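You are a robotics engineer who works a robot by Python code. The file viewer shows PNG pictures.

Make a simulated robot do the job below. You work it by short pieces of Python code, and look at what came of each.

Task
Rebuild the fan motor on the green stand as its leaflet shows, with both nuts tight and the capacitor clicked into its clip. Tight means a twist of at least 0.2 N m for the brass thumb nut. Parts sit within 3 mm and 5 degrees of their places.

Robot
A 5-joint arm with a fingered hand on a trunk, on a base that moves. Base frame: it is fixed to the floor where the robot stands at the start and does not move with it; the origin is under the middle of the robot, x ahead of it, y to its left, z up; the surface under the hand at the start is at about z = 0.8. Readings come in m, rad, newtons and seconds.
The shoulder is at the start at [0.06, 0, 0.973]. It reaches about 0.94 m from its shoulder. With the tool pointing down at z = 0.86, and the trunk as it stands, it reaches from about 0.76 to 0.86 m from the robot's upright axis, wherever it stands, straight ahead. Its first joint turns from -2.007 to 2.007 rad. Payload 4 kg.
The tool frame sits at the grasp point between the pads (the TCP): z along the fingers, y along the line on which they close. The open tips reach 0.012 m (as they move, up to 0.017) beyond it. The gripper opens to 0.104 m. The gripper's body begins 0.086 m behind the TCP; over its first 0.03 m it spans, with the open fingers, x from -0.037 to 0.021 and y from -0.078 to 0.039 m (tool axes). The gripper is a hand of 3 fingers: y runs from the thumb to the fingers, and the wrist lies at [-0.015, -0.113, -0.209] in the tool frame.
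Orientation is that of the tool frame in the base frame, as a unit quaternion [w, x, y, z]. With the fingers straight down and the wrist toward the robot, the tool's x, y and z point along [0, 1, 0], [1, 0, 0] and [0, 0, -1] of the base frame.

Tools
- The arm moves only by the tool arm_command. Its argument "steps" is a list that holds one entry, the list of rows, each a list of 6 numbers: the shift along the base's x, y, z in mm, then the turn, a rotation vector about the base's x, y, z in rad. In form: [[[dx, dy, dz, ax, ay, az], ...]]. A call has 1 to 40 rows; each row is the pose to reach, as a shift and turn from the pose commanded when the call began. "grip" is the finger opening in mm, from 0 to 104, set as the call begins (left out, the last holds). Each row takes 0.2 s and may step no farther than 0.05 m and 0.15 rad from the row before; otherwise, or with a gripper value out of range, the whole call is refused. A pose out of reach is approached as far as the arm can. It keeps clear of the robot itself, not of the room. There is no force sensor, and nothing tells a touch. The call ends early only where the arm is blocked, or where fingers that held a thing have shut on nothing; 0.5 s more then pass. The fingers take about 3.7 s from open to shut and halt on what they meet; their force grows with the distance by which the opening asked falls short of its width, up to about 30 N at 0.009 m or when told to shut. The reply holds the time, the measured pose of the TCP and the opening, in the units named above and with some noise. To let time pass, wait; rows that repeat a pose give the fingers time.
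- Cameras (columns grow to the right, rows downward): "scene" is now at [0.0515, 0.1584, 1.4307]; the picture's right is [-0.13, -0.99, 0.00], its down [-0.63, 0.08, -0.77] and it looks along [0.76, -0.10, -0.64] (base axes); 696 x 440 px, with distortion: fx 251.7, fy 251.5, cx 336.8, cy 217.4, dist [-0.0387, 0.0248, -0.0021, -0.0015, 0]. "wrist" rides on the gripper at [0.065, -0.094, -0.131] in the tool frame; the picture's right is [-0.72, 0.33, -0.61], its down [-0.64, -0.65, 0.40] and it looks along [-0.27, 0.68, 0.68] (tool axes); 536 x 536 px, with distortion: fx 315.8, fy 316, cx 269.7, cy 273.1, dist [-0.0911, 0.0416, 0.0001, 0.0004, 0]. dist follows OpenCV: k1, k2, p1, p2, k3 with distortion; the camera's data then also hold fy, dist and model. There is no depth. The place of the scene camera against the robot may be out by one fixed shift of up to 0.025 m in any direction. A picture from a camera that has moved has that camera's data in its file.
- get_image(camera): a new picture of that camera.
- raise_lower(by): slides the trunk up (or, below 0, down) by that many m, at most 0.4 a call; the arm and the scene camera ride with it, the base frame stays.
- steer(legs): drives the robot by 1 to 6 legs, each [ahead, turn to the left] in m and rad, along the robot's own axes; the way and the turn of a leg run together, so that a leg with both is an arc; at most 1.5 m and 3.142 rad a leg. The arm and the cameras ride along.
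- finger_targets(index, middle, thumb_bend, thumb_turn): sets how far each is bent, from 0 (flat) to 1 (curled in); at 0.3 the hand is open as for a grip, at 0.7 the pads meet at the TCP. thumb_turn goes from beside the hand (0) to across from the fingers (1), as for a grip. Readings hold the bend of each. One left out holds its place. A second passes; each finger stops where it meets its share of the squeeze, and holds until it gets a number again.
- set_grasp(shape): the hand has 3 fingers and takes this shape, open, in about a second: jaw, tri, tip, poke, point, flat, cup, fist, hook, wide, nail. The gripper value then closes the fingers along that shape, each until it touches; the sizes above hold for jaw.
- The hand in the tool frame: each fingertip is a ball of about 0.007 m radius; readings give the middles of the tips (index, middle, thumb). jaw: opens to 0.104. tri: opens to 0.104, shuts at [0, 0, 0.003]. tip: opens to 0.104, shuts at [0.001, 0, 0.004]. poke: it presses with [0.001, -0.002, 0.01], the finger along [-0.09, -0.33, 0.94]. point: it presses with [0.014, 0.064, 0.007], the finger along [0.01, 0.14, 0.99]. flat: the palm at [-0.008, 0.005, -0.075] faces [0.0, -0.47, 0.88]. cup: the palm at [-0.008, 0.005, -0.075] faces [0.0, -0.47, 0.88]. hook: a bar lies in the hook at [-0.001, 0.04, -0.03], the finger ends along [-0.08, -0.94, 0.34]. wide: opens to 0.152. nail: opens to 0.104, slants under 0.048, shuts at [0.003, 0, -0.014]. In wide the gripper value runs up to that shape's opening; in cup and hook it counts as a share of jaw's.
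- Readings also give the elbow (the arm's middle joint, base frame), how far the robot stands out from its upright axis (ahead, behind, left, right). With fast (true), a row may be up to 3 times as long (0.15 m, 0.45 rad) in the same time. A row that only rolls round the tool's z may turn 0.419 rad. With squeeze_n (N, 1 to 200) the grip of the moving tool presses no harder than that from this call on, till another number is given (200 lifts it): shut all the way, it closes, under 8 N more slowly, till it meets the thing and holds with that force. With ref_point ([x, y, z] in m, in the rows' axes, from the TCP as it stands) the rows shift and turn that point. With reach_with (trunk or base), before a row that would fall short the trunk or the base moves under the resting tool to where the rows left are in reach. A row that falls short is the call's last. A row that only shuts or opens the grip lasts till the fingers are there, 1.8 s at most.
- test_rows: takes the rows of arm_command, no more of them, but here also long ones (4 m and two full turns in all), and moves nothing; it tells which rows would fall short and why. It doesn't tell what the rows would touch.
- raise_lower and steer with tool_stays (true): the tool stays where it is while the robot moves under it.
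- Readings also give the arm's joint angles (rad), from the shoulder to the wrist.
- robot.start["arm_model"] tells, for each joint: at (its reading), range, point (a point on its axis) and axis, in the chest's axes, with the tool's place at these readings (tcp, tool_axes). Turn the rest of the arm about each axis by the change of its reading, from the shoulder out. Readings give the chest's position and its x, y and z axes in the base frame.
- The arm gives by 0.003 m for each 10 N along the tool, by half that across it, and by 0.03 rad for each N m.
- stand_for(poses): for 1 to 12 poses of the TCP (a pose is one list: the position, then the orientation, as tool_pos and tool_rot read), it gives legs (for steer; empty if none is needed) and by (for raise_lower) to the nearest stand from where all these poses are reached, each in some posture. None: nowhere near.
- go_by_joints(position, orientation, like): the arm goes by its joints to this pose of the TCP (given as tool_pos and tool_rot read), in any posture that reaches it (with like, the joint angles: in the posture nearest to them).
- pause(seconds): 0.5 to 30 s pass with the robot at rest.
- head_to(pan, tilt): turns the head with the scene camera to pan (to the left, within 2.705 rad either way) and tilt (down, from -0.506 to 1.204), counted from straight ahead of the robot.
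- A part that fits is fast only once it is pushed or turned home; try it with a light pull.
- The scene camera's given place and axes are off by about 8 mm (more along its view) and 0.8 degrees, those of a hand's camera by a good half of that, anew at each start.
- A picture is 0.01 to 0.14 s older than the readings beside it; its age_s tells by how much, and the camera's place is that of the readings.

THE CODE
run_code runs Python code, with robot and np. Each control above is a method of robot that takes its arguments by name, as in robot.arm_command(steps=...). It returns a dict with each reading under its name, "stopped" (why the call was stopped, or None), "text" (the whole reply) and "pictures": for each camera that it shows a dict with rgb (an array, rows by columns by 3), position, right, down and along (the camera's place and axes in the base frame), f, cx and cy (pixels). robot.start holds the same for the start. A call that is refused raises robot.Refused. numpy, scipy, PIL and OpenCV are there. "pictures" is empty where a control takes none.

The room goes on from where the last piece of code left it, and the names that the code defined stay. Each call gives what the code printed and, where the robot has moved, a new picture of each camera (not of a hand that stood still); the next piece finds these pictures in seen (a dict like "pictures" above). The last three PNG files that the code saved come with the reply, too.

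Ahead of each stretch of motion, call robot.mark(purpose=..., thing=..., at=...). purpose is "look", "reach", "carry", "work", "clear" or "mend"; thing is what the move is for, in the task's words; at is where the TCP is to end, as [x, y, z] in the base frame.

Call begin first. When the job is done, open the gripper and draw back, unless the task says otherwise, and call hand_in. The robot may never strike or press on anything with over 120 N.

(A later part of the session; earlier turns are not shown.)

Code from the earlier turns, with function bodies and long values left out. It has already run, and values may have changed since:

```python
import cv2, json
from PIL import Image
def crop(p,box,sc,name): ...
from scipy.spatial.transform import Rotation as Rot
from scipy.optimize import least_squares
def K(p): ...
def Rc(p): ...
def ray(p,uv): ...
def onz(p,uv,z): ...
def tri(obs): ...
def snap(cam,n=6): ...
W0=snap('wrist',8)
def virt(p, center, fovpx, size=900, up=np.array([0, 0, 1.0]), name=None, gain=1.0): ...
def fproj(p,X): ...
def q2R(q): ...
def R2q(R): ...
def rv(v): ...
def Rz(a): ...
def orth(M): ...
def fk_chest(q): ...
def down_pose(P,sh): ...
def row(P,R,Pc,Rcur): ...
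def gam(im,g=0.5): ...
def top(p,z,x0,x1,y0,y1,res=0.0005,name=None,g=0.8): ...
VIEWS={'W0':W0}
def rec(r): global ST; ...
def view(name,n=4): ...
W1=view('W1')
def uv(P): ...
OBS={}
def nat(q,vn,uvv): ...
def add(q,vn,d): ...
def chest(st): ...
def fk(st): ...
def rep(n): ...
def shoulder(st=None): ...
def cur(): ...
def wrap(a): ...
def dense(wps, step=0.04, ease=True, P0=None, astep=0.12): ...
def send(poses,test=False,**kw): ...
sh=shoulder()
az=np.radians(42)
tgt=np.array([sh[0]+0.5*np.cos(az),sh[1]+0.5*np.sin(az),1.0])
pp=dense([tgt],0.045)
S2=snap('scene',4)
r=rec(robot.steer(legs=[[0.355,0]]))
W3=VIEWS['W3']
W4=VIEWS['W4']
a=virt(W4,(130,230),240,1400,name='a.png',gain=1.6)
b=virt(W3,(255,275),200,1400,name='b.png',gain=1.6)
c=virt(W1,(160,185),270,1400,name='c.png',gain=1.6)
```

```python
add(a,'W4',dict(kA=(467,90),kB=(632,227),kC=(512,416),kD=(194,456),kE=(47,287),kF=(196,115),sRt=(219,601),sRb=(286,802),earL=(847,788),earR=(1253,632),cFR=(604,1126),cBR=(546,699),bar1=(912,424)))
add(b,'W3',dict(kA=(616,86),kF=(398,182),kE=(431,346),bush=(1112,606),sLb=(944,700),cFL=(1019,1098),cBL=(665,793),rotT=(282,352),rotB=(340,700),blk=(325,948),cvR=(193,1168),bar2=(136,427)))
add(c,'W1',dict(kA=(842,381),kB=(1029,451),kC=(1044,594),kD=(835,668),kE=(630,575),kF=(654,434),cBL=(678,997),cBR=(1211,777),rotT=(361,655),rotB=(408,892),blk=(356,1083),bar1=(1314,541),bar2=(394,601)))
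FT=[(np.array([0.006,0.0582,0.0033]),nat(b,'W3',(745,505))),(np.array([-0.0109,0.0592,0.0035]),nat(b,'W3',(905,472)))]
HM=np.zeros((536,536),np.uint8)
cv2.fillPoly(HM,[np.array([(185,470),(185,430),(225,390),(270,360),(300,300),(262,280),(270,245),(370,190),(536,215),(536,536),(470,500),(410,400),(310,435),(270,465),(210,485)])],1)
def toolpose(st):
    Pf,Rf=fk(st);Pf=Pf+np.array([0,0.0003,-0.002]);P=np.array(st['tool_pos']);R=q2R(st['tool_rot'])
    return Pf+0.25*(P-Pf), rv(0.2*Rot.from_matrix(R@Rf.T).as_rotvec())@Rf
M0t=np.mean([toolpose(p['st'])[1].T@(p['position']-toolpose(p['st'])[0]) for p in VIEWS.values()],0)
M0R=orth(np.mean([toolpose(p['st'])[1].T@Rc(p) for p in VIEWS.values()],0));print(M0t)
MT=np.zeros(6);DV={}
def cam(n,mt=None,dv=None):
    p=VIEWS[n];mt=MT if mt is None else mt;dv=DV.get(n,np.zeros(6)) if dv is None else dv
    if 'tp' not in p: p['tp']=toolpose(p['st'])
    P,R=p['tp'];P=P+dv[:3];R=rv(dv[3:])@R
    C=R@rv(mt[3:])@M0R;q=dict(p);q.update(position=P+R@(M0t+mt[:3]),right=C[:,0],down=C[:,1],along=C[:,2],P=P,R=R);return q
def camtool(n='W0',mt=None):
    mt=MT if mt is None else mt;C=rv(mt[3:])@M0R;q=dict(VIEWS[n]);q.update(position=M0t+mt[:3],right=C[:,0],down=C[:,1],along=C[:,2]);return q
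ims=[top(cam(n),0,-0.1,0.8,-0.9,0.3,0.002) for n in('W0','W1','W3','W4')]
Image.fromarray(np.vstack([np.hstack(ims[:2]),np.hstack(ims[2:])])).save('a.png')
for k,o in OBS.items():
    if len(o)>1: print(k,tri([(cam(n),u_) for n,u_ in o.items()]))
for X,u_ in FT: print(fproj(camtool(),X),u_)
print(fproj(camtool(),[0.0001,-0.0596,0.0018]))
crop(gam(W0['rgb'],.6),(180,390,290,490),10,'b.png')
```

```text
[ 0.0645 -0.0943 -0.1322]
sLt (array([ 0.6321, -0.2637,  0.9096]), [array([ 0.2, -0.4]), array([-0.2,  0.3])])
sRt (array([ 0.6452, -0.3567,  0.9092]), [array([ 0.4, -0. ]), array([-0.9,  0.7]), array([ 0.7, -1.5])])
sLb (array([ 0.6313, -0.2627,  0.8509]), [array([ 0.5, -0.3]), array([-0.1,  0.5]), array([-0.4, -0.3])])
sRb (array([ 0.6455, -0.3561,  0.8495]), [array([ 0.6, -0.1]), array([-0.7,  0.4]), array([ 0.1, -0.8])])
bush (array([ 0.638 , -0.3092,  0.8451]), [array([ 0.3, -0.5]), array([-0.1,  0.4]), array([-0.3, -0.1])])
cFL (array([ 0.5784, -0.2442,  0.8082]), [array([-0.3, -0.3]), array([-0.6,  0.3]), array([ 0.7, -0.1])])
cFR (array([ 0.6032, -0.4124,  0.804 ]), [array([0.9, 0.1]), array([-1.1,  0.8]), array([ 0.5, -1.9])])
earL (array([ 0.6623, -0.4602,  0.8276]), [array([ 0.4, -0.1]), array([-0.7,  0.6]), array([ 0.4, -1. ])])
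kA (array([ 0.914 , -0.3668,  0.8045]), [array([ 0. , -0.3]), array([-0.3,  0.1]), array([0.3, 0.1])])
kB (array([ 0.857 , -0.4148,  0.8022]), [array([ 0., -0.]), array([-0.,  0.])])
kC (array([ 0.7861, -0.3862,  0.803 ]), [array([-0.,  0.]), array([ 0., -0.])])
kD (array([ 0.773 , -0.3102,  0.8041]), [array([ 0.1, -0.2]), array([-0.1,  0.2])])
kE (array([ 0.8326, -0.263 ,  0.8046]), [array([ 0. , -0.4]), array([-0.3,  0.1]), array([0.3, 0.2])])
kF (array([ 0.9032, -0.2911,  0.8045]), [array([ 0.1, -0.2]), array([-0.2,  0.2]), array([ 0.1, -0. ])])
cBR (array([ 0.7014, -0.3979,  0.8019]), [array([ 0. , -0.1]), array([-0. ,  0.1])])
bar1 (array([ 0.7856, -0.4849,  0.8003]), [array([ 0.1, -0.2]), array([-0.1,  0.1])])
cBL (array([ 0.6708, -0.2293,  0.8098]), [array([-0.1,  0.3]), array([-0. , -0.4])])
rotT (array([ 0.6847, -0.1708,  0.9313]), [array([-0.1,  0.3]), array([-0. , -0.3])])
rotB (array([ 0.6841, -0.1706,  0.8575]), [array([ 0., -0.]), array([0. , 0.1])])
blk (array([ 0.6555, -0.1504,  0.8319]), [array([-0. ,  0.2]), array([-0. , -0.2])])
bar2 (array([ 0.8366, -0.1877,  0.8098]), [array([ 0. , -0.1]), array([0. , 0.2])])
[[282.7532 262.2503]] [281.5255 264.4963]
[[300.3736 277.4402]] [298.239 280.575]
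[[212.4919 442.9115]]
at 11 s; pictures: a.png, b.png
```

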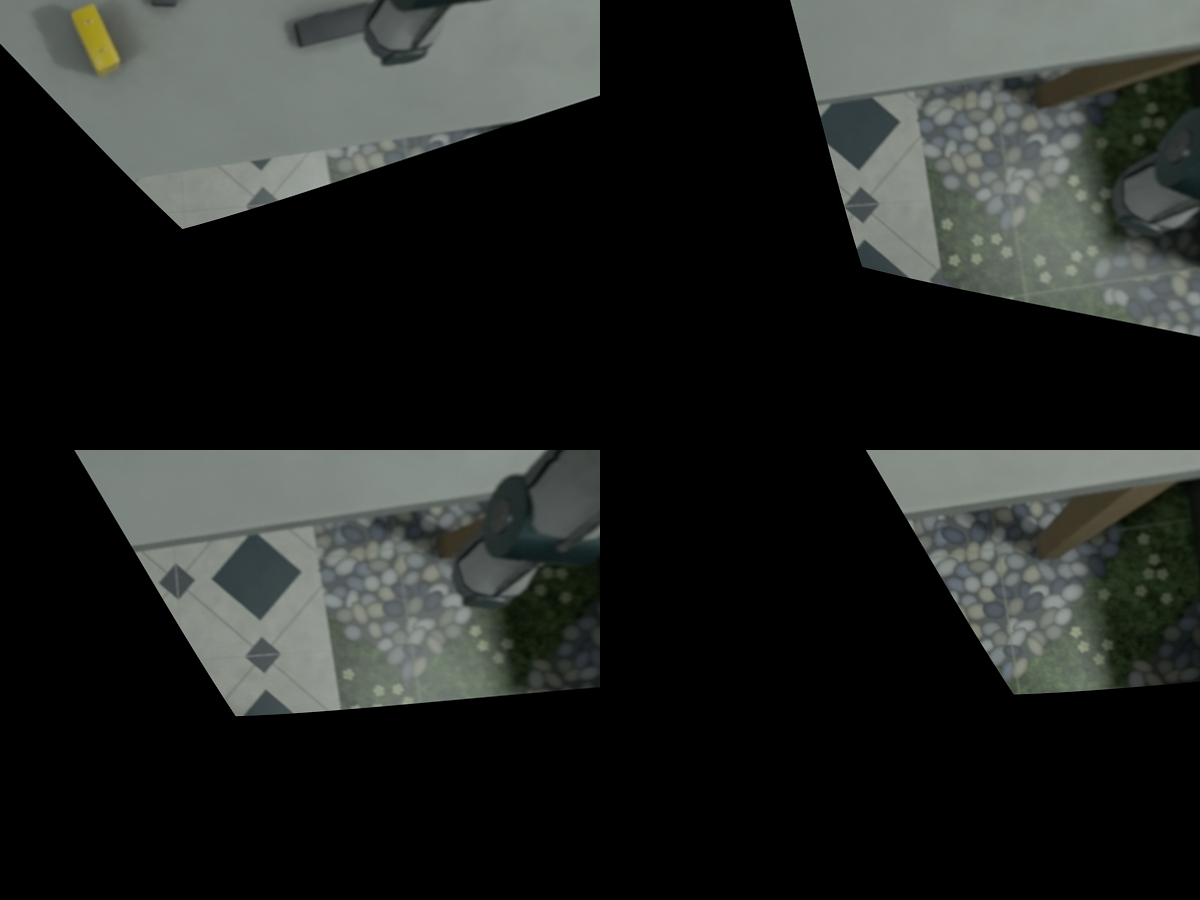

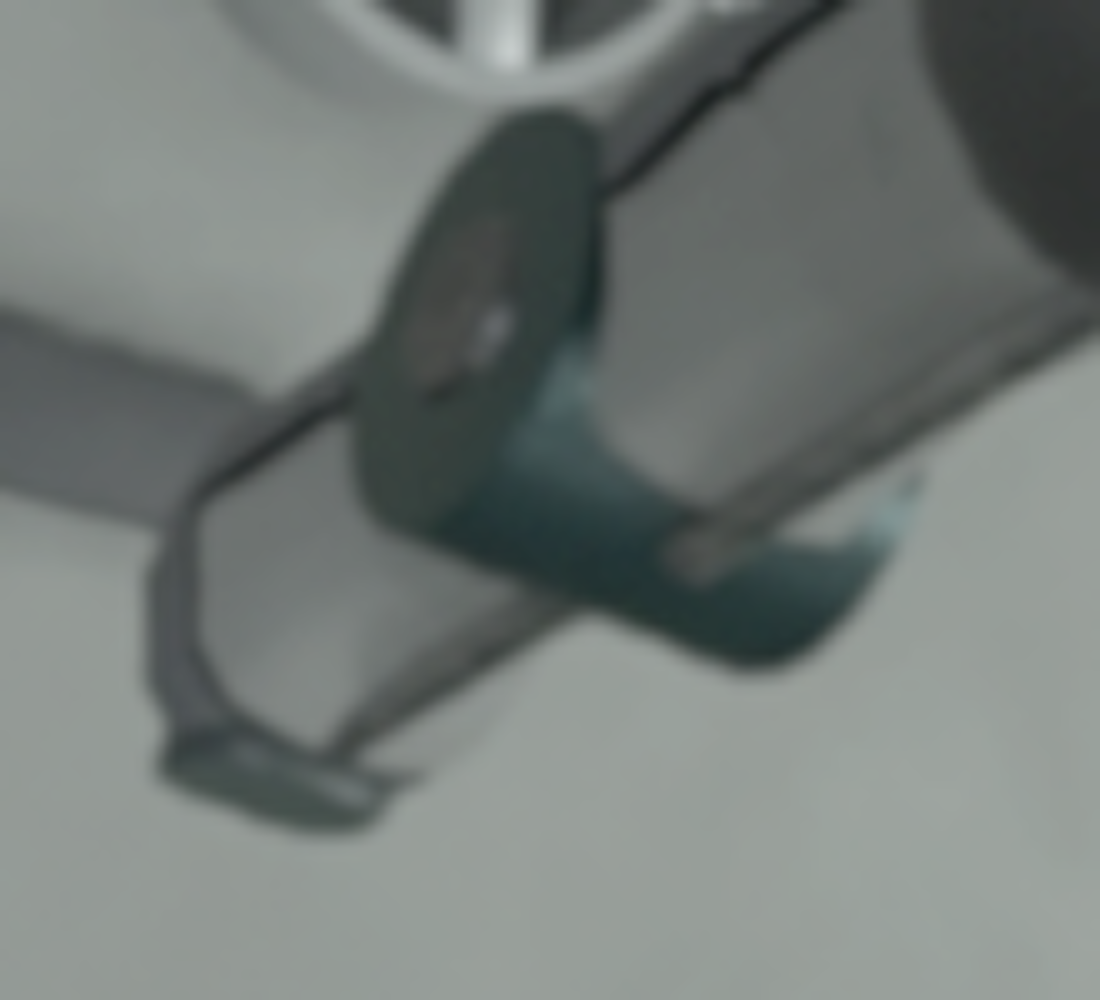

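```python
FT.append((np.array([0.0001,-0.0596,0.0018]),np.array([212.2,450.5])))
def patch(p,X,half,res):
    return cv2.cvtColor(top(p,X[2],X[0]-half*res-res/2,X[0]+half*res,X[1]-half*res-res/2,X[1]+half*res,res),cv2.COLOR_RGB2GRAY).astype(np.float32)
def match(n0,n1,X,res=0.002,h=18,srch=12):
    t=patch(cam(n0),X,h,res);im=patch(cam(n1),X,h+srch,res)
    if (t==0).any() or (im[srch:-srch,srch:-srch]==0).any(): return None
    m=cv2.matchTemplate(im,t,cv2.TM_CCOEFF_NORMED);i,j=np.unravel_index(m.argmax(),m.shape)
    if m.max()<0.9 or min(i,j)==0 or i==m.shape[0]-1 or j==m.shape[1]-1: return None
    sub=lambda a,b,c:0.5*(a-c)/(a-2*b+c)
    di=i+sub(*m[i-1:i+2,j])-srch;dj=j+sub(*m[i,j-1:j+2])-srch
    return fproj(cam(n1),X-np.array([di*res,dj*res,0]))[0]
for i,(px,py) in enumerate([(262,205),(355,240),(395,240),(350,145),(380,150),(405,170),(430,160),(410,205),(450,185),(480,190),(380,120),(410,125),(260,160),(480,215)]):
    X=np.array([0.8-py*.002,0.3-px*.002,0]);o={'W1':fproj(cam('W1'),X)[0]}
    for n in('W0','W3','W4'):
        m=match('W1',n,X)
        if m is not None:o[n]=m
    if len(o)>1:OBS['fl%d'%i]=o
print({k:list(o) for k,o in OBS.items() if k[:2]=='fl'})
EQZ=[['kA','kB','kC','kD','kE','kF'],['cFL','cFR','cBL','cBR'],['sLt','sRt'],['sLb','sRb'],['earL','earR'],['bar1','bar2']]
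VERT=[('sLt','sLb'),('sRt','sRb'),('rotT','rotB')]
PT={}
def BA(show=True,fixmt=False):
    global MT
    keys=[k for k,o in OBS.items() if len(o)>1 or any(k in g for g in EQZ)]
    vs=sorted({n for k in keys for n in OBS[k]})
    for k in keys:
        if k not in PT:
            o=OBS[k];PT[k]=tri([(cam(n),u_) for n,u_ in o.items()])[0] if len(o)>1 else onz(cam(list(o)[0]),list(o.values())[0],0.83)
    idx={k:i for i,k in enumerate(keys)}
    per={n:([idx[k] for k in keys if n in OBS[k]],np.array([OBS[k][n] for k in keys if n in OBS[k]])) for n in vs}
    mt0=MT.copy()
    def f(x):
        mt=x[:6];dv=x[6:6+6*len(vs)].reshape(-1,6);X=x[6+6*len(vs):].reshape(-1,3);r=[mt[:3]/0.003,mt[3:]/0.006]
        if fixmt: r.append((mt-mt0)/1e-5)
        for n,d in zip(vs,dv):
            r+=[((fproj(cam(n,mt,d),X[per[n][0]])-per[n][1])/0.35).ravel(),d[:3]/0.0004,d[3:]/0.001]
        ct=camtool('W0',mt)
        for Y,u_ in FT:r.append((fproj(ct,Y)[0]-u_)/1.0)
        r.append(np.array([X[idx[k],2] for k in keys if k[:2]=='fl'])/0.002)
        for g in EQZ:
            z=np.array([X[idx[k],2] for k in g if k in idx]);r.append((z-z.mean())/0.0003)
        for a_,b_ in VERT:r.append((X[idx[a_],:2]-X[idx[b_],:2])/0.0003)
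        return np.concatenate(r)
    x0=np.r_[MT,np.concatenate([DV.get(n,np.zeros(6)) for n in vs]),np.concatenate([PT[k] for k in keys])]
    so=least_squares(f,x0,loss='soft_l1',f_scale=1.5,x_scale=0.001);x=so.x;MT=x[:6]
    for i,n in enumerate(vs):DV[n]=x[6+6*i:12+6*i]
    X=x[6+6*len(vs):].reshape(-1,3)
    for k in keys:PT[k]=X[idx[k]]
    cov=np.linalg.inv(so.jac.T@so.jac)
    print('mount',MT*1000,'sd',np.sqrt(np.diag(cov))[:6]*1000,'rms',np.sqrt(np.mean(so.fun**2)))
    if show:
        for n in vs:print(n,np.round(DV[n]*1000,2))
        for k in keys:
            if k[:2]!='fl':print(k,PT[k],{n:np.round(fproj(cam(n),PT[k])[0]-u_,1).tolist() for n,u_ in OBS[k].items() if np.abs(fproj(cam(n),PT[k])[0]-u_).max()>0.6})
BA()
```

```text
{'fl3': ['W1', 'W3'], 'fl4': ['W1', 'W3'], 'fl5': ['W1', 'W3', 'W4'], 'fl6': ['W1', 'W3', 'W4'], 'fl7': ['W1', 'W3'], 'fl8': ['W1', 'W3', 'W4'], 'fl9': ['W1', 'W3', 'W4'], 'fl10': ['W1', 'W3', 'W4'], 'fl11': ['W1', 'W3', 'W4'], 'fl12': ['W1', 'W3'], 'fl13': ['W1', 'W3']}
mount [ 1.505   2.4965  0.502  -4.6475 -2.3474  7.1515] sd [0.5672 0.5963 0.9087 2.5205 1.4883 1.7139] rms 0.44215454194534454
W0 [ 0.1   0.01  0.02  0.29 -0.13 -0.3 ]
W1 [ 0.02  0.07  0.33 -0.84  0.02  0.05]
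W3 [-0.2  -0.14 -0.31  0.16 -0.02  0.21]
W4 [ 0.07  0.06 -0.03  0.22  0.38 -0.04]
sLt [ 0.6345 -0.2656  0.9102] {}
sRt [ 0.6473 -0.3585  0.9102] {}
sLb [ 0.6345 -0.2655  0.8505] {}
sRb [ 0.6477 -0.3583  0.8507] {'W4': [-0.1, 0.7]}
bush [ 0.6411 -0.3123  0.8444] {}
cFL [ 0.5823 -0.2475  0.8057] {'W3': [1.0, 0.1]}
cFR [ 0.6052 -0.414   0.8056] {}
earL [ 0.6635 -0.4616  0.8299] {}
kA [ 0.9161 -0.3707  0.8067] {}
kB [ 0.8568 -0.4178  0.8066] {}
kC [ 0.7872 -0.3891  0.8067] {}
kD [ 0.7752 -0.3136  0.8067] {}
kE [ 0.8354 -0.2668  0.8065] {}
kF [ 0.9057 -0.2953  0.8067] {}
earR [ 0.7007 -0.548   0.8299] {}
cBR [ 0.7028 -0.4001  0.8057] {}
bar1 [ 0.7847 -0.4865  0.8056] {}
cBL [ 0.6772 -0.2335  0.8057] {}
rotT [ 0.69   -0.1736  0.9299] {}
rotB [ 0.69   -0.1736  0.8551] {}
blk [ 0.6616 -0.1532  0.8287] {}
bar2 [ 0.8464 -0.1926  0.8057] {}
at 11 s; pictures: none, as the robot has not moved
```

```python
def cur(): return toolpose(ST)
cS=(PT['earL']+PT['earR'])/2
robot.mark(purpose='reach',thing='stator',at=[cS[0],cS[1],0.826])
send(dense([[cS[0]-0.015,cS[1]+0.002,0.91],[cS[0],cS[1],0.87]]),grip=96)
view('W5',6);rep('W5');print(ST['fingertips'])
a=virt(cam('W5'),(210,330),300,1400,name='a.png',gain=1.6)
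```

```text
t 12.8 stop None pos [0.6817, -0.5033, 0.8711] rot [-0.001, 0.765, 0.645, 0.002] w 0.0954 base [0.043, -0.3559, -1.446] chest [0.0445, -0.3545, 0.9747] q [-1.283, 0.539, 0.0, 1.62, 0.0, 0.337, 0.007]
  err [-0.9089  1.4915  0.2447] [ 0.0042 -0.0007 -0.0041] bend [0.33, 0.33, 0.33, 0.98]
W5 cam in tool [ 0.0642 -0.0938 -0.1317] [-0.6801  0.8371  2.3459] tool in chest [ 0.2254  0.6143 -0.1035] meas-fk [ 0.0006  0.0003 -0.0009] [-0.0001 -0.0013  0.0014]
[[0.0056, 0.0548, 0.0046], [-0.0118, 0.0548, 0.0042], [0.0008, -0.056, 0.0032]]
at 13 s; pictures: scene, wrist, a.png
```

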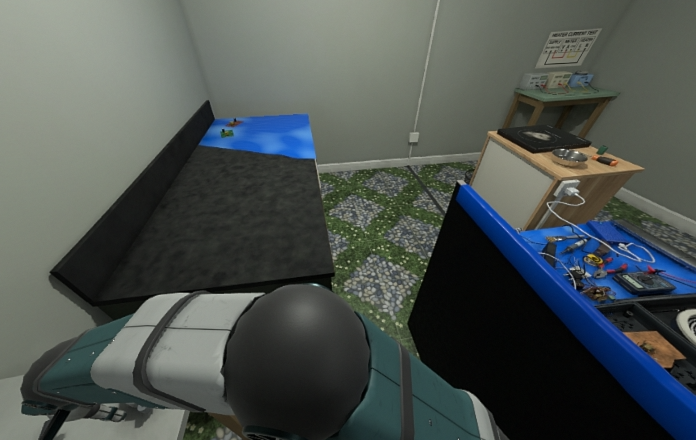

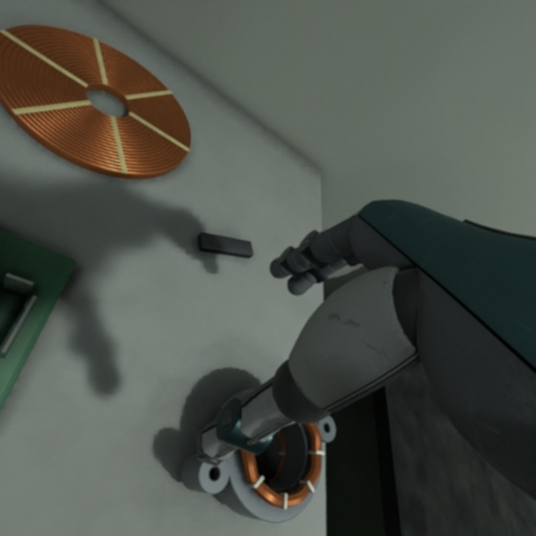

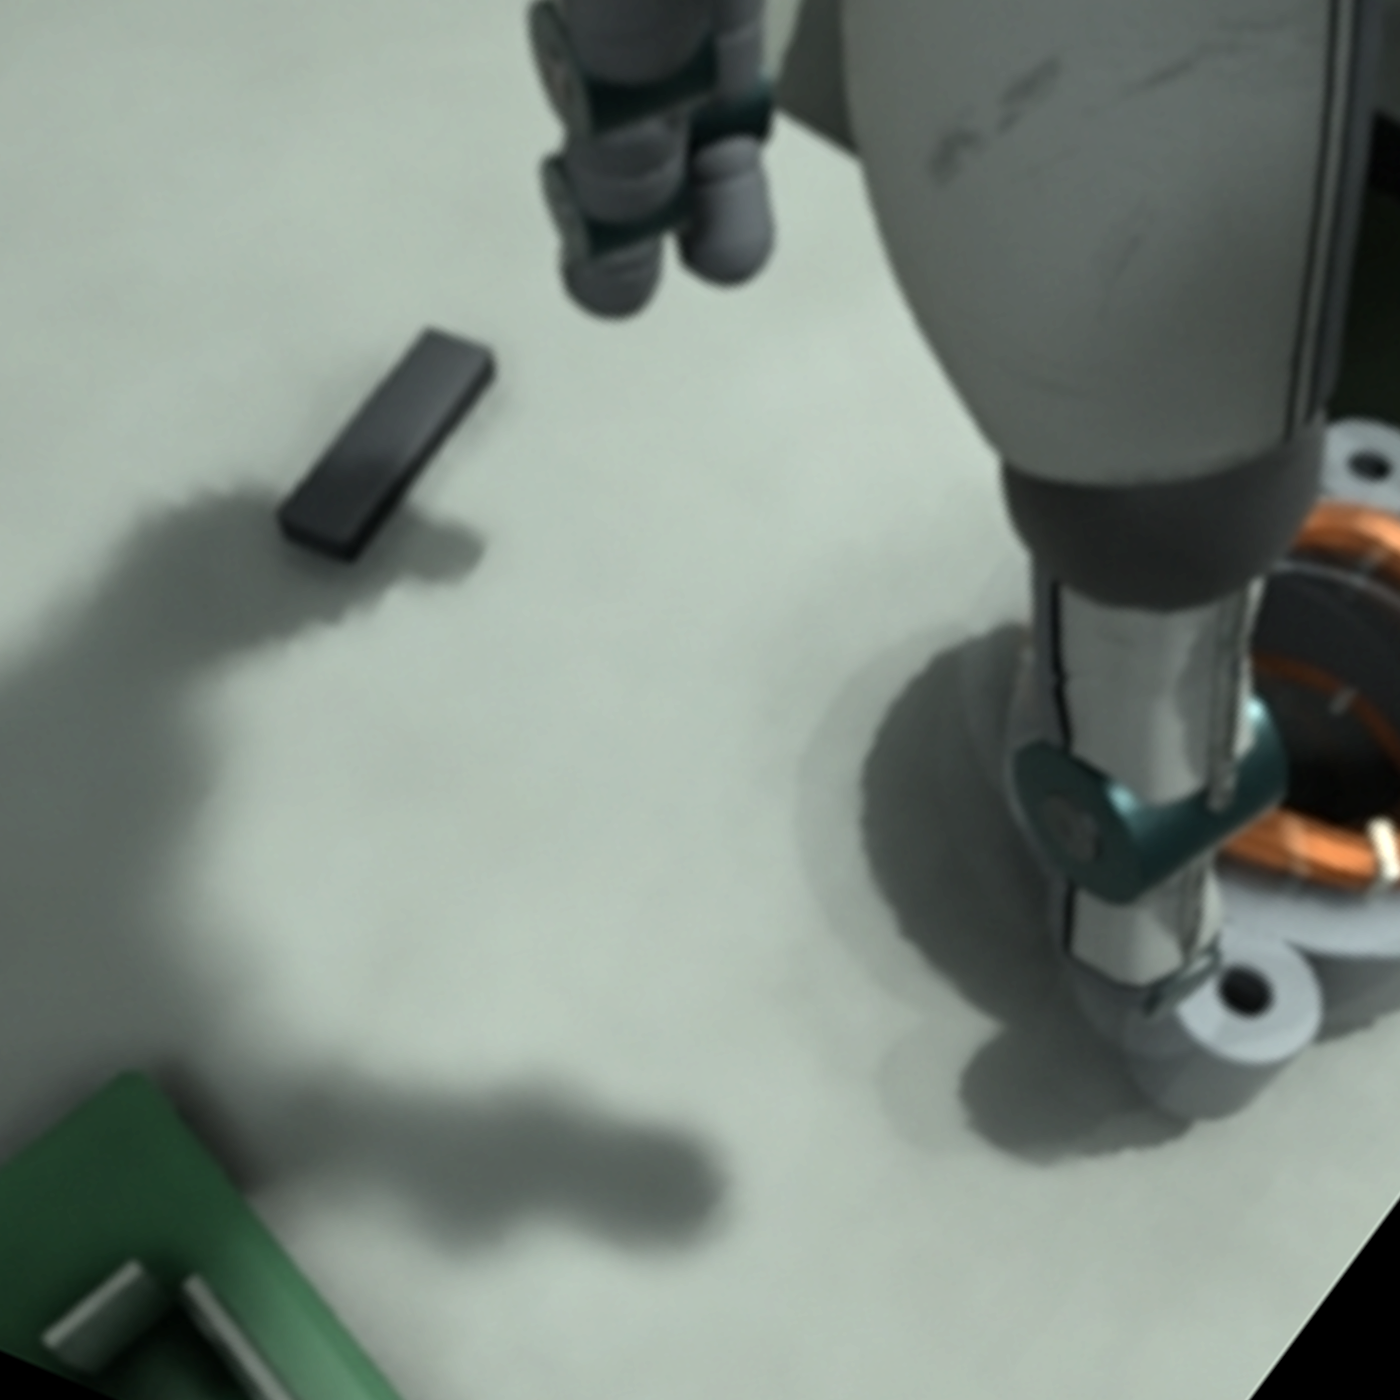

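```python
add(a,'W5',dict(earL=(1245,992),earR=(1369,466),bar1=(386,430),cBR=(137,1070)))
FT+= [(np.array([0.0056,0.0548,0.0046]),nat(a,'W5',(610,270))),(np.array([-0.0118,0.0548,0.0042]),nat(a,'W5',(727,238)))]
for k in('earL','earR','bar1','cBR'):print(k,fproj(cam('W5'),PT[k])[0]-OBS[k]['W5'])
def circ(c,r,n=90,R=np.eye(3)):
    t=np.linspace(0,2*np.pi,n);return np.array(c)+np.stack([r*np.cos(t),r*np.sin(t),0*t],1)@R.T
def seg(a,b,n=20): return np.linspace(a,b,n)
def over(q,curves,name,col=(255,0,0),rad=1):
    im=q['rgb'].copy()
    for i,cv_ in enumerate(curves):
        cc=col
        if isinstance(cv_,tuple): cv_,cc=cv_
        for u_ in fproj(q,cv_):
            if np.all(np.abs(u_)<5000): cv2.circle(im,(int(round(u_[0]*8)),int(round(u_[1]*8))),rad*8,cc,-1,cv2.LINE_AA,3)
    if name: Image.fromarray(im).save(name)
    return im
Z=np.array([0,0,1.])
BA(False)
cS=(PT['earL']+PT['earR'])/2;print(PT['earL'],PT['earR'],cS)
def stator_curves(c,e,h=0.024,Z=Z):
    R=np.array([e,np.cross(Z,e),Z]).T
    o=[circ(c,0.037,R=R),circ(c-h*Z,0.037,R=R),circ(c,0.0225,R=R)]
    for s_ in(1,-1):o+=[circ(c+s_*e*0.047,0.003,16,R),circ(c+s_*e*0.047,0.0085,30,R),circ(c+s_*e*0.047-h*Z,0.0085,30,R)]
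    return o
unit=lambda v:v/np.linalg.norm(v)
eS=unit(PT['earL']-PT['earR'])
b=virt(cam('W5'),(262,458),150,1100,gain=1.6);over(b,stator_curves(cS,eS),'a.png')
c=virt(cam('W4'),(182,265),110,1000,gain=1.6);over(c,stator_curves(cS,eS),'b.png')
d=virt(cam('W5'),(100,105),200,1200,gain=1.6);over(d,[np.array([PT['k'+x] for x in 'ABCDEF'])],'c.png',rad=2);
S5=snap('scene');print(uv(onz(S5,(408,324),0)))
```

```text
earL [ -62.6286 -120.6038]
earR [-45.2357 -71.6982]
bar1 [-2.248   0.3635]
cBR [-2.1975 -1.2328]
mount [ 2.7092  3.4994  1.8377 -4.7175 -8.5927 15.1182] sd [0.5624 0.6754 0.839  2.6154 1.7339 2.2349] rms 12.331802216278561
[ 0.6243 -0.4725  0.886 ] [ 0.6503 -0.518   0.8857] [ 0.6373 -0.4953  0.8858]
[-0.3641 -1.0748]
at 13 s; pictures: a.png, b.png, c.png
```

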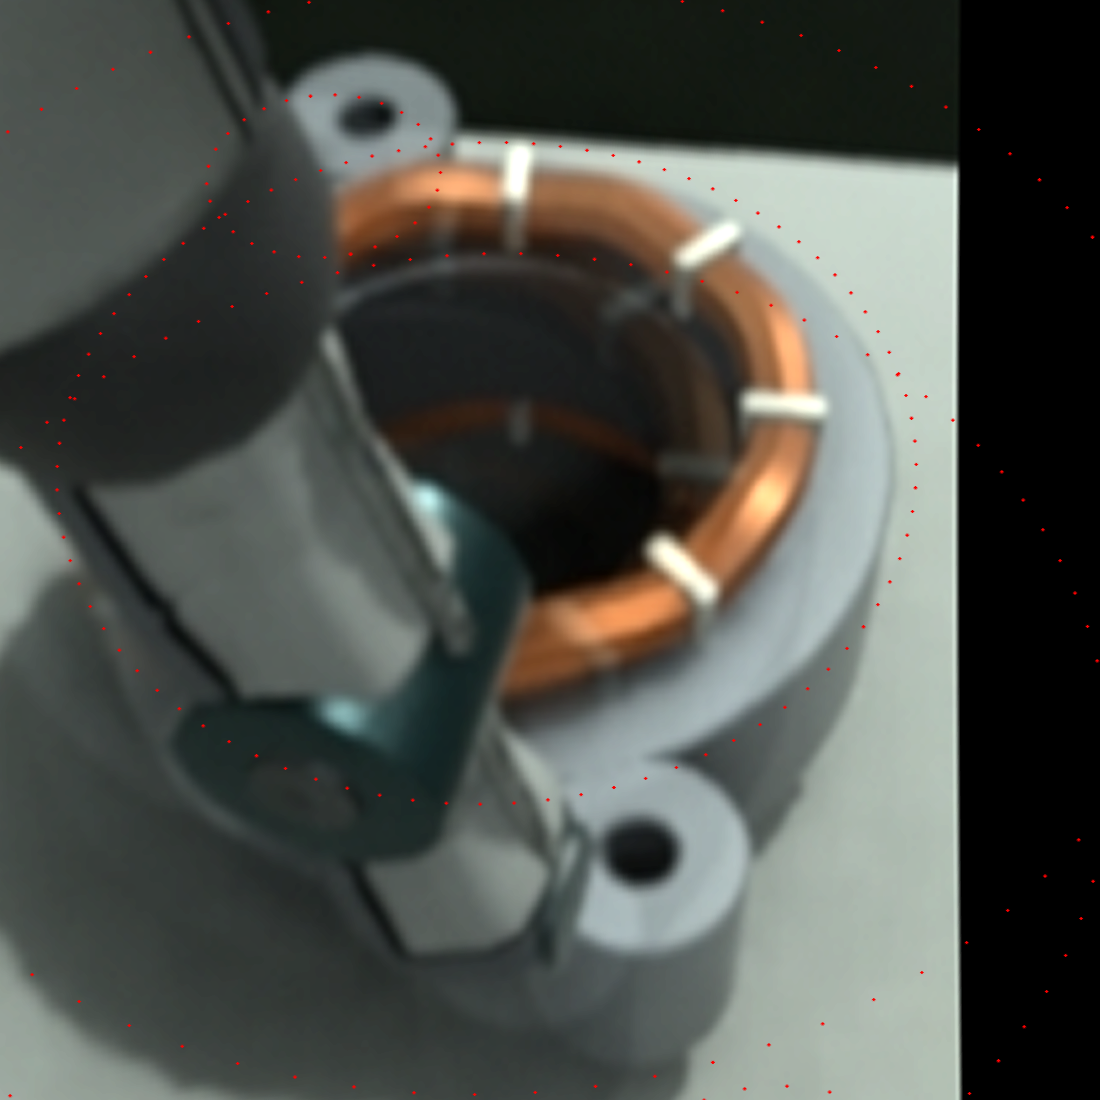

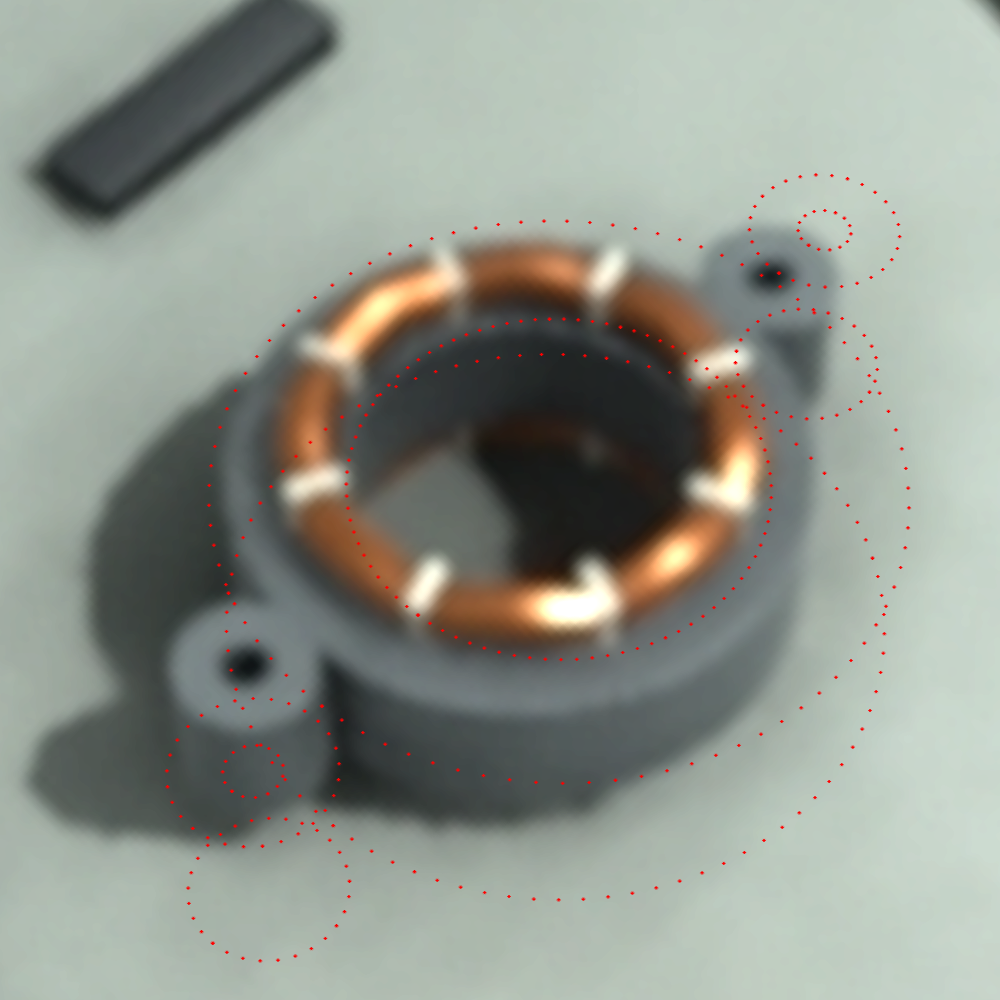

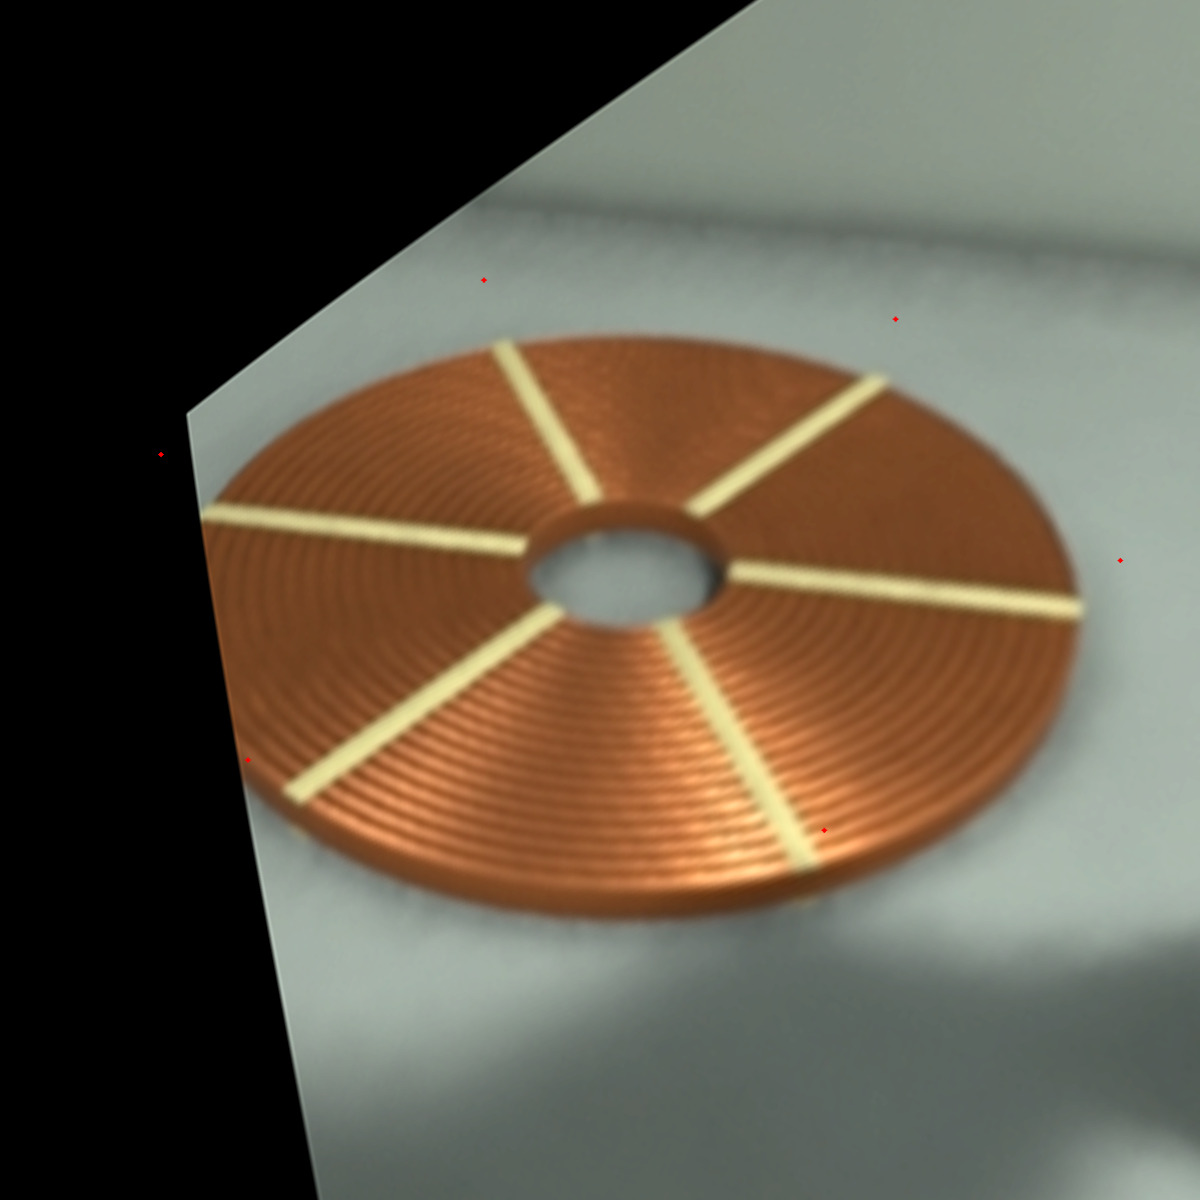

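```python
o5={k:OBS[k].pop('W5') for k in('earL','earR')}
add(d,'W5',dict(kA=(883,377),kB=(1082,609),kC=(808,868),kD=(290,798),kF=(501,342)))
PT.clear();DV.clear();MT=np.zeros(6);BA(False)
view('W5b',6);DV['W5b']=DV['W5']
print(DV['W5']*1000)
for k in o5: print(k,PT[k],onz(cam('W5'),o5[k],PT[k][2]))
b=virt(cam('W5b'),(262,458),150,1100,gain=1.6)
eL,eR=[onz(cam('W5'),o5[k],PT[k][2]) for k in o5];print(np.linalg.norm(eL-eR))
cS=(eL+eR)/2;eS=unit(eL-eR);print(cS,uv(cS),np.degrees(np.arctan2(-eS[0],eS[1])))
over(b,stator_curves(cS,eS),'a.png');
print(np.abs(VIEWS['W5b']['rgb'].astype(float)-seen['wrist']['rgb']).mean())
```

```text
mount [ 1.1881  2.1876  1.225  -6.9396 -2.0263  5.5754] sd [0.5116 0.5798 0.7925 2.4713 1.5851 1.5894] rms 1.1787416447067214
[-0.4734  0.3431  3.3721  2.6903 -1.6906  3.26  ]
earL [ 0.6654 -0.4635  0.8279] [ 0.6185 -0.521   0.8279]
earR [ 0.702  -0.5505  0.8279] [ 0.6681 -0.604   0.8279]
0.09668189062007664
[ 0.6433 -0.5625  0.8279] [ 0.5644 -0.6417] 30.873047041194674
4.918639080715824
at 13 s; pictures: a.png
```

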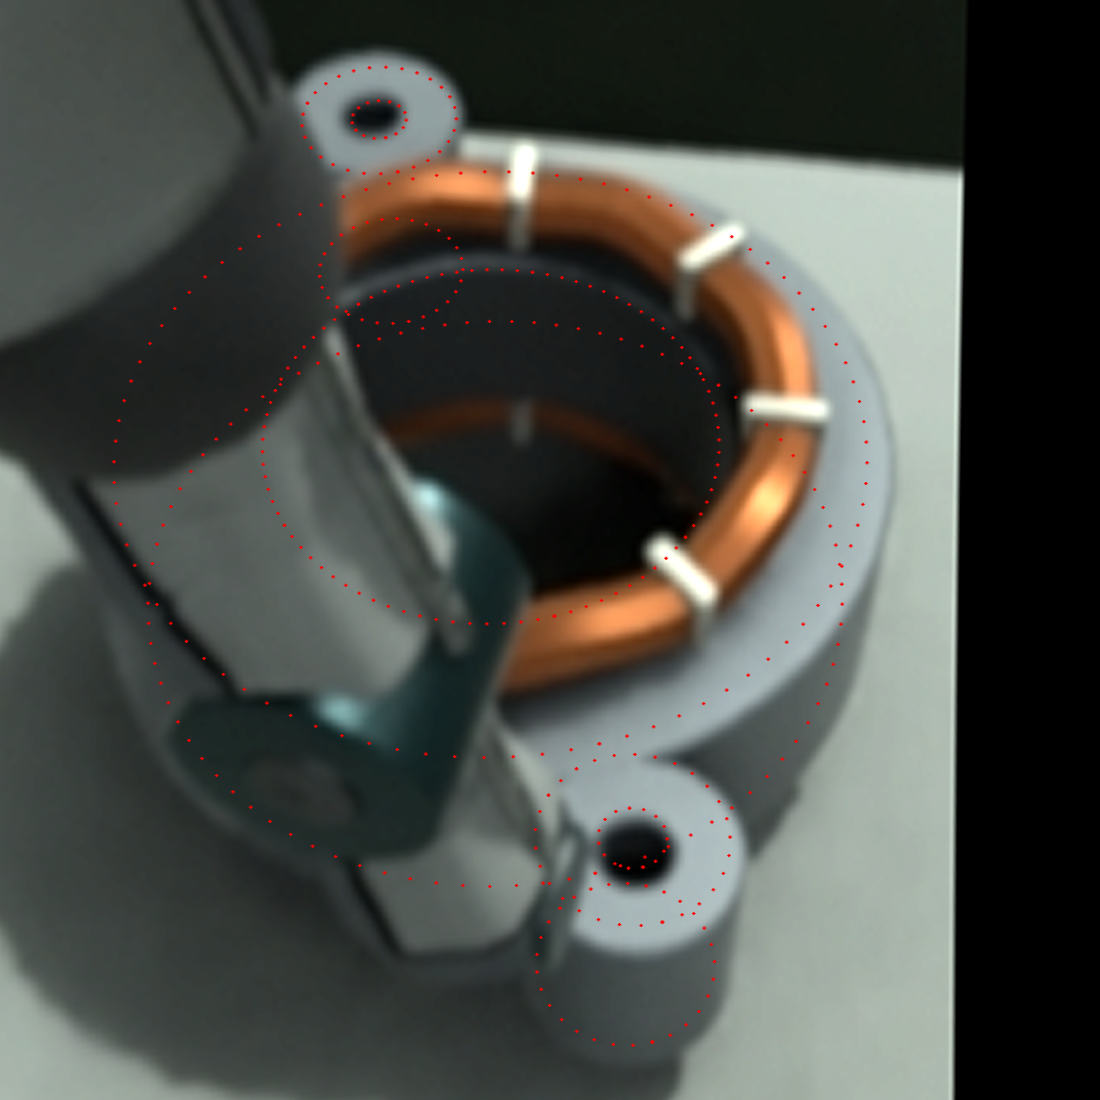

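```python
rep('W5');rep('W5b');print(VIEWS['W5']['position'],VIEWS['W5b']['position'],seen['wrist']['position'])
BA()
a=virt(cam('W5b'),(130,220),400,1500,gain=1.6)
over(a,[np.array([PT[k] for k in PT if k[:2]!='fl'])],'a.png',rad=2);
```

```text
W5 cam in tool [ 0.0642 -0.0938 -0.1317] [-0.6801  0.8371  2.3459] tool in chest [ 0.2254  0.6143 -0.1035] meas-fk [ 0.0006  0.0003 -0.0009] [-0.0001 -0.0013  0.0014]
W5b cam in tool [ 0.0642 -0.0938 -0.1317] [-0.6801  0.8372  2.3459] tool in chest [ 0.2254  0.6143 -0.1035] meas-fk [ 0.0006  0.0003 -0.0009] [-0.0001 -0.0013  0.0014]
[ 0.5999 -0.4247  1.003 ] [ 0.5999 -0.4247  1.003 ] [ 0.5999 -0.4247  1.003 ]
mount [ 1.1881  2.1876  1.225  -6.9396 -2.0263  5.5754] sd [0.5116 0.5798 0.7925 2.4713 1.5851 1.5894] rms 1.1787416604334493
W0 [ 0.12  0.12 -0.06  0.43  0.03 -0.24]
W1 [ 0.18 -0.04  0.46 -0.68  0.33 -0.26]
W3 [-0.2  -0.01 -0.45 -0.48  0.71  0.58]
W4 [ 0.3  -0.46 -0.79 -0.64  0.38 -9.3 ]
W5 [-0.47  0.34  3.37  2.69 -1.69  3.26]
sLt [ 0.6358 -0.2664  0.9088] {}
sRt [ 0.6491 -0.36    0.9088] {}
sLb [ 0.6359 -0.2662  0.8489] {}
sRb [ 0.6495 -0.3598  0.849 ] {'W4': [-0.3, 0.9]}
bush [ 0.6425 -0.3132  0.843 ] {}
cFL [ 0.5834 -0.2481  0.8043] {'W3': [1.0, 0.1]}
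cFR [ 0.6067 -0.4153  0.8041] {}
earL [ 0.6654 -0.4635  0.8279] {}
kA [ 0.9237 -0.3741  0.8017] {'W5': [0.0, -0.6]}
kB [ 0.8631 -0.4208  0.8018] {}
kC [ 0.792  -0.3915  0.8019] {}
kD [ 0.7811 -0.3156  0.8018] {'W4': [0.7, 0.5]}
kE [ 0.8418 -0.2683  0.8018] {}
kF [ 0.9139 -0.298   0.8015] {'W5': [-0.2, -1.8]}
earR [ 0.702  -0.5505  0.8279] {}
cBR [ 0.7044 -0.4008  0.8043] {'W4': [-1.4, -0.3]}
bar1 [ 0.7896 -0.4891  0.8039] {'W4': [0.4, -1.6], 'W1': [0.2, -0.7], 'W5': [-0.4, 1.2]}
cBL [ 0.6787 -0.234   0.8042] {}
rotT [ 0.6914 -0.1737  0.9286] {}
rotB [ 0.6914 -0.1738  0.8537] {}
blk [ 0.6629 -0.1533  0.8271] {}
bar2 [ 0.8491 -0.1927  0.8039] {}
at 13 s; pictures: a.png
```

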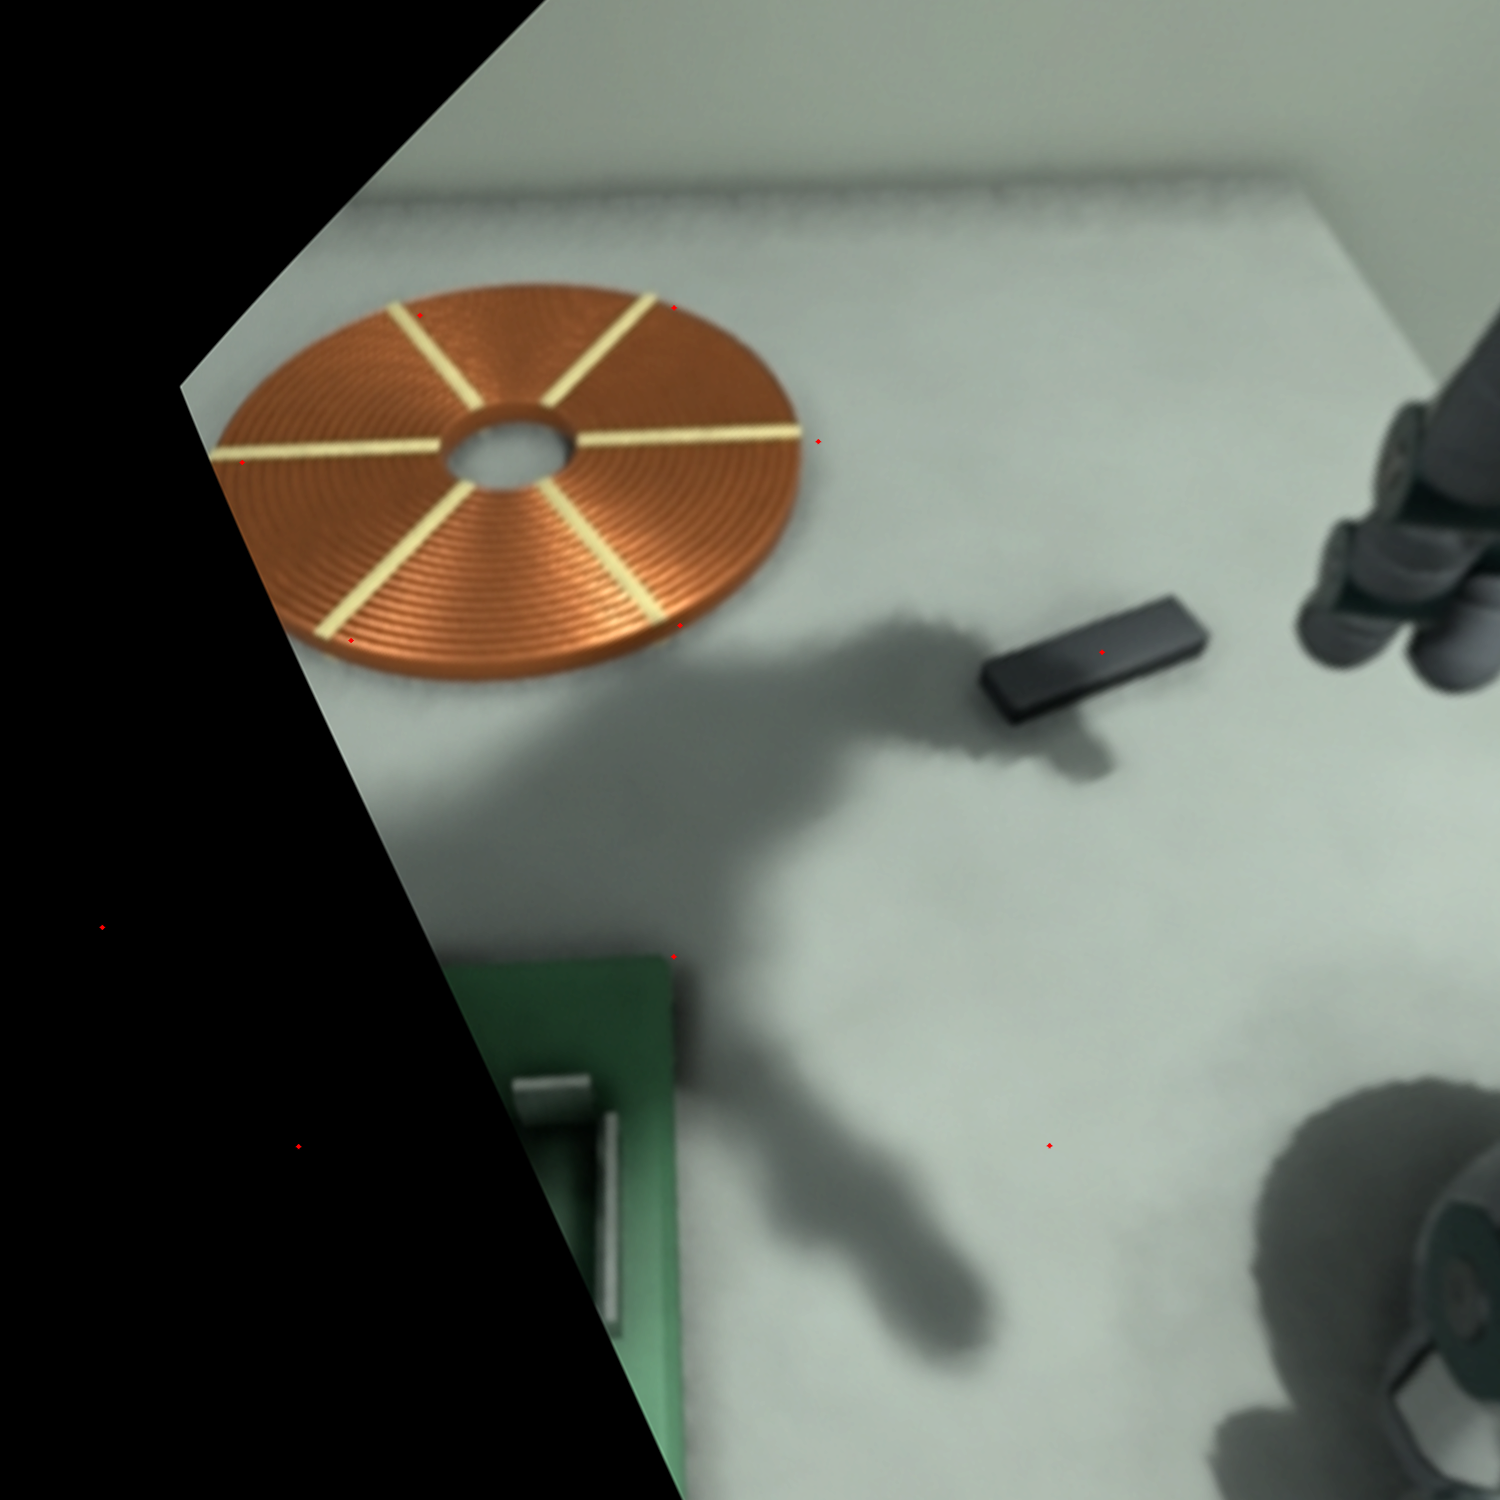

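```python
_virt=virt
def virt(p,*a_,**k_):
    q=_virt(p,*a_,**k_);q['src']={k:v for k,v in p.items() if k!='rgb'};return q
a['src']=cam('W5b'); 
def nat(q,vn,uvv): return fproj(q['src'],q['position']+ray(q,uvv))[0]
for k in OBS: OBS[k].pop('W5',None)
add(a,'W5b',dict(kA=(654,294),kB=(801,431),kC=(661,621),kD=(319,637),kF=(391,304),bar1=(1094,653),cBR=(669,955)))
PT.clear();DV.clear();MT=np.zeros(6);BA()
eL,eR=[onz(cam('W5b'),o5[k],PT[k][2]) for k in o5];print(np.linalg.norm(eL-eR))
cS=(eL+eR)/2;eS=unit(eL-eR);print(cS,uv(cS),np.degrees(np.arctan2(-eS[0],eS[1])))
```

```text
mount [ 1.421   2.6419  0.994  -4.5161 -2.4628  7.5828] sd [0.4846 0.5151 0.7495 1.8825 1.3382 1.3821] rms 0.4720354731083588
W0 [ 0.12  0.03  0.01  0.36 -0.17 -0.25]
W1 [ 0.03  0.04  0.31 -0.95  0.    0.03]
W3 [-0.22 -0.15 -0.31  0.04 -0.07  0.17]
W4 [ 0.02 -0.05 -0.06  0.25  0.47  0.08]
W5b [ 0.03  0.13  0.08  0.09  0.04 -0.19]
sLt [ 0.6345 -0.2659  0.9096] {}
sRt [ 0.6473 -0.3588  0.9097] {}
sLb [ 0.6345 -0.2658  0.8499] {}
sRb [ 0.6477 -0.3586  0.8501] {'W4': [-0.1, 0.7]}
bush [ 0.6411 -0.3127  0.8438] {}
cFL [ 0.5824 -0.2478  0.8049] {'W3': [0.9, 0.1]}
cFR [ 0.6052 -0.4143  0.8049] {}
earL [ 0.6635 -0.4619  0.8293] {}
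kA [ 0.9164 -0.3713  0.8062] {}
kB [ 0.8565 -0.4179  0.8062] {}
kC [ 0.7864 -0.3894  0.8061] {}
kD [ 0.7751 -0.3138  0.8062] {}
kE [ 0.8353 -0.2672  0.806 ] {}
kF [ 0.9056 -0.2957  0.8061] {}
earR [ 0.7007 -0.5483  0.8293] {}
cBR [ 0.7032 -0.4008  0.8048] {}
bar1 [ 0.7846 -0.4867  0.8052] {}
cBL [ 0.6774 -0.2339  0.8049] {}
rotT [ 0.6901 -0.1739  0.9293] {}
rotB [ 0.6901 -0.1739  0.8545] {}
blk [ 0.6617 -0.1535  0.8281] {}
bar2 [ 0.8463 -0.1929  0.8052] {}
0.09430412606320336
[ 0.6423 -0.5592  0.8293] [ 0.5638 -0.6383] 30.56011966801141
at 13 s; pictures: none, as the robot has not moved
```

```python
crop(gam(S5['rgb']),(300,150,696,440),3,'a.png')
c0=onz(S5,(408,324),0);d_=ray(S5,(457,184));o=S5['position'];t=np.linalg.norm(c0[:2]-o[:2])/np.linalg.norm(d_[:2]);ztop=(o+t*d_)[2];print(uv(c0),ztop)
for px in[(457,190),(560,315),(660,432)]:print(uv(onz(S5,px,ztop)))
print(uv(onz(S5,(418,355),0)))
print(tri([(S5,(334,274)),(S2,(529,240))]),uv(tri([(S5,(334,274)),(S2,(529,240))])[0]))
print(ST['stands out'])
```

```text
[-0.3641 -1.0748] 0.9692465442726765
[-0.3376 -1.0456]
[-0.3169 -0.5983]
[-0.3024 -0.4328]
[-0.3568 -0.8982]
(array([ 0.2186, -0.9237,  0.7293]), [array([-1.5,  0.4]), array([1.6, 0.5])]) [ 0.0962 -0.9443]
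[0.286, 0.286, 0.686, 0.326]
at 13 s; pictures: a.png
```

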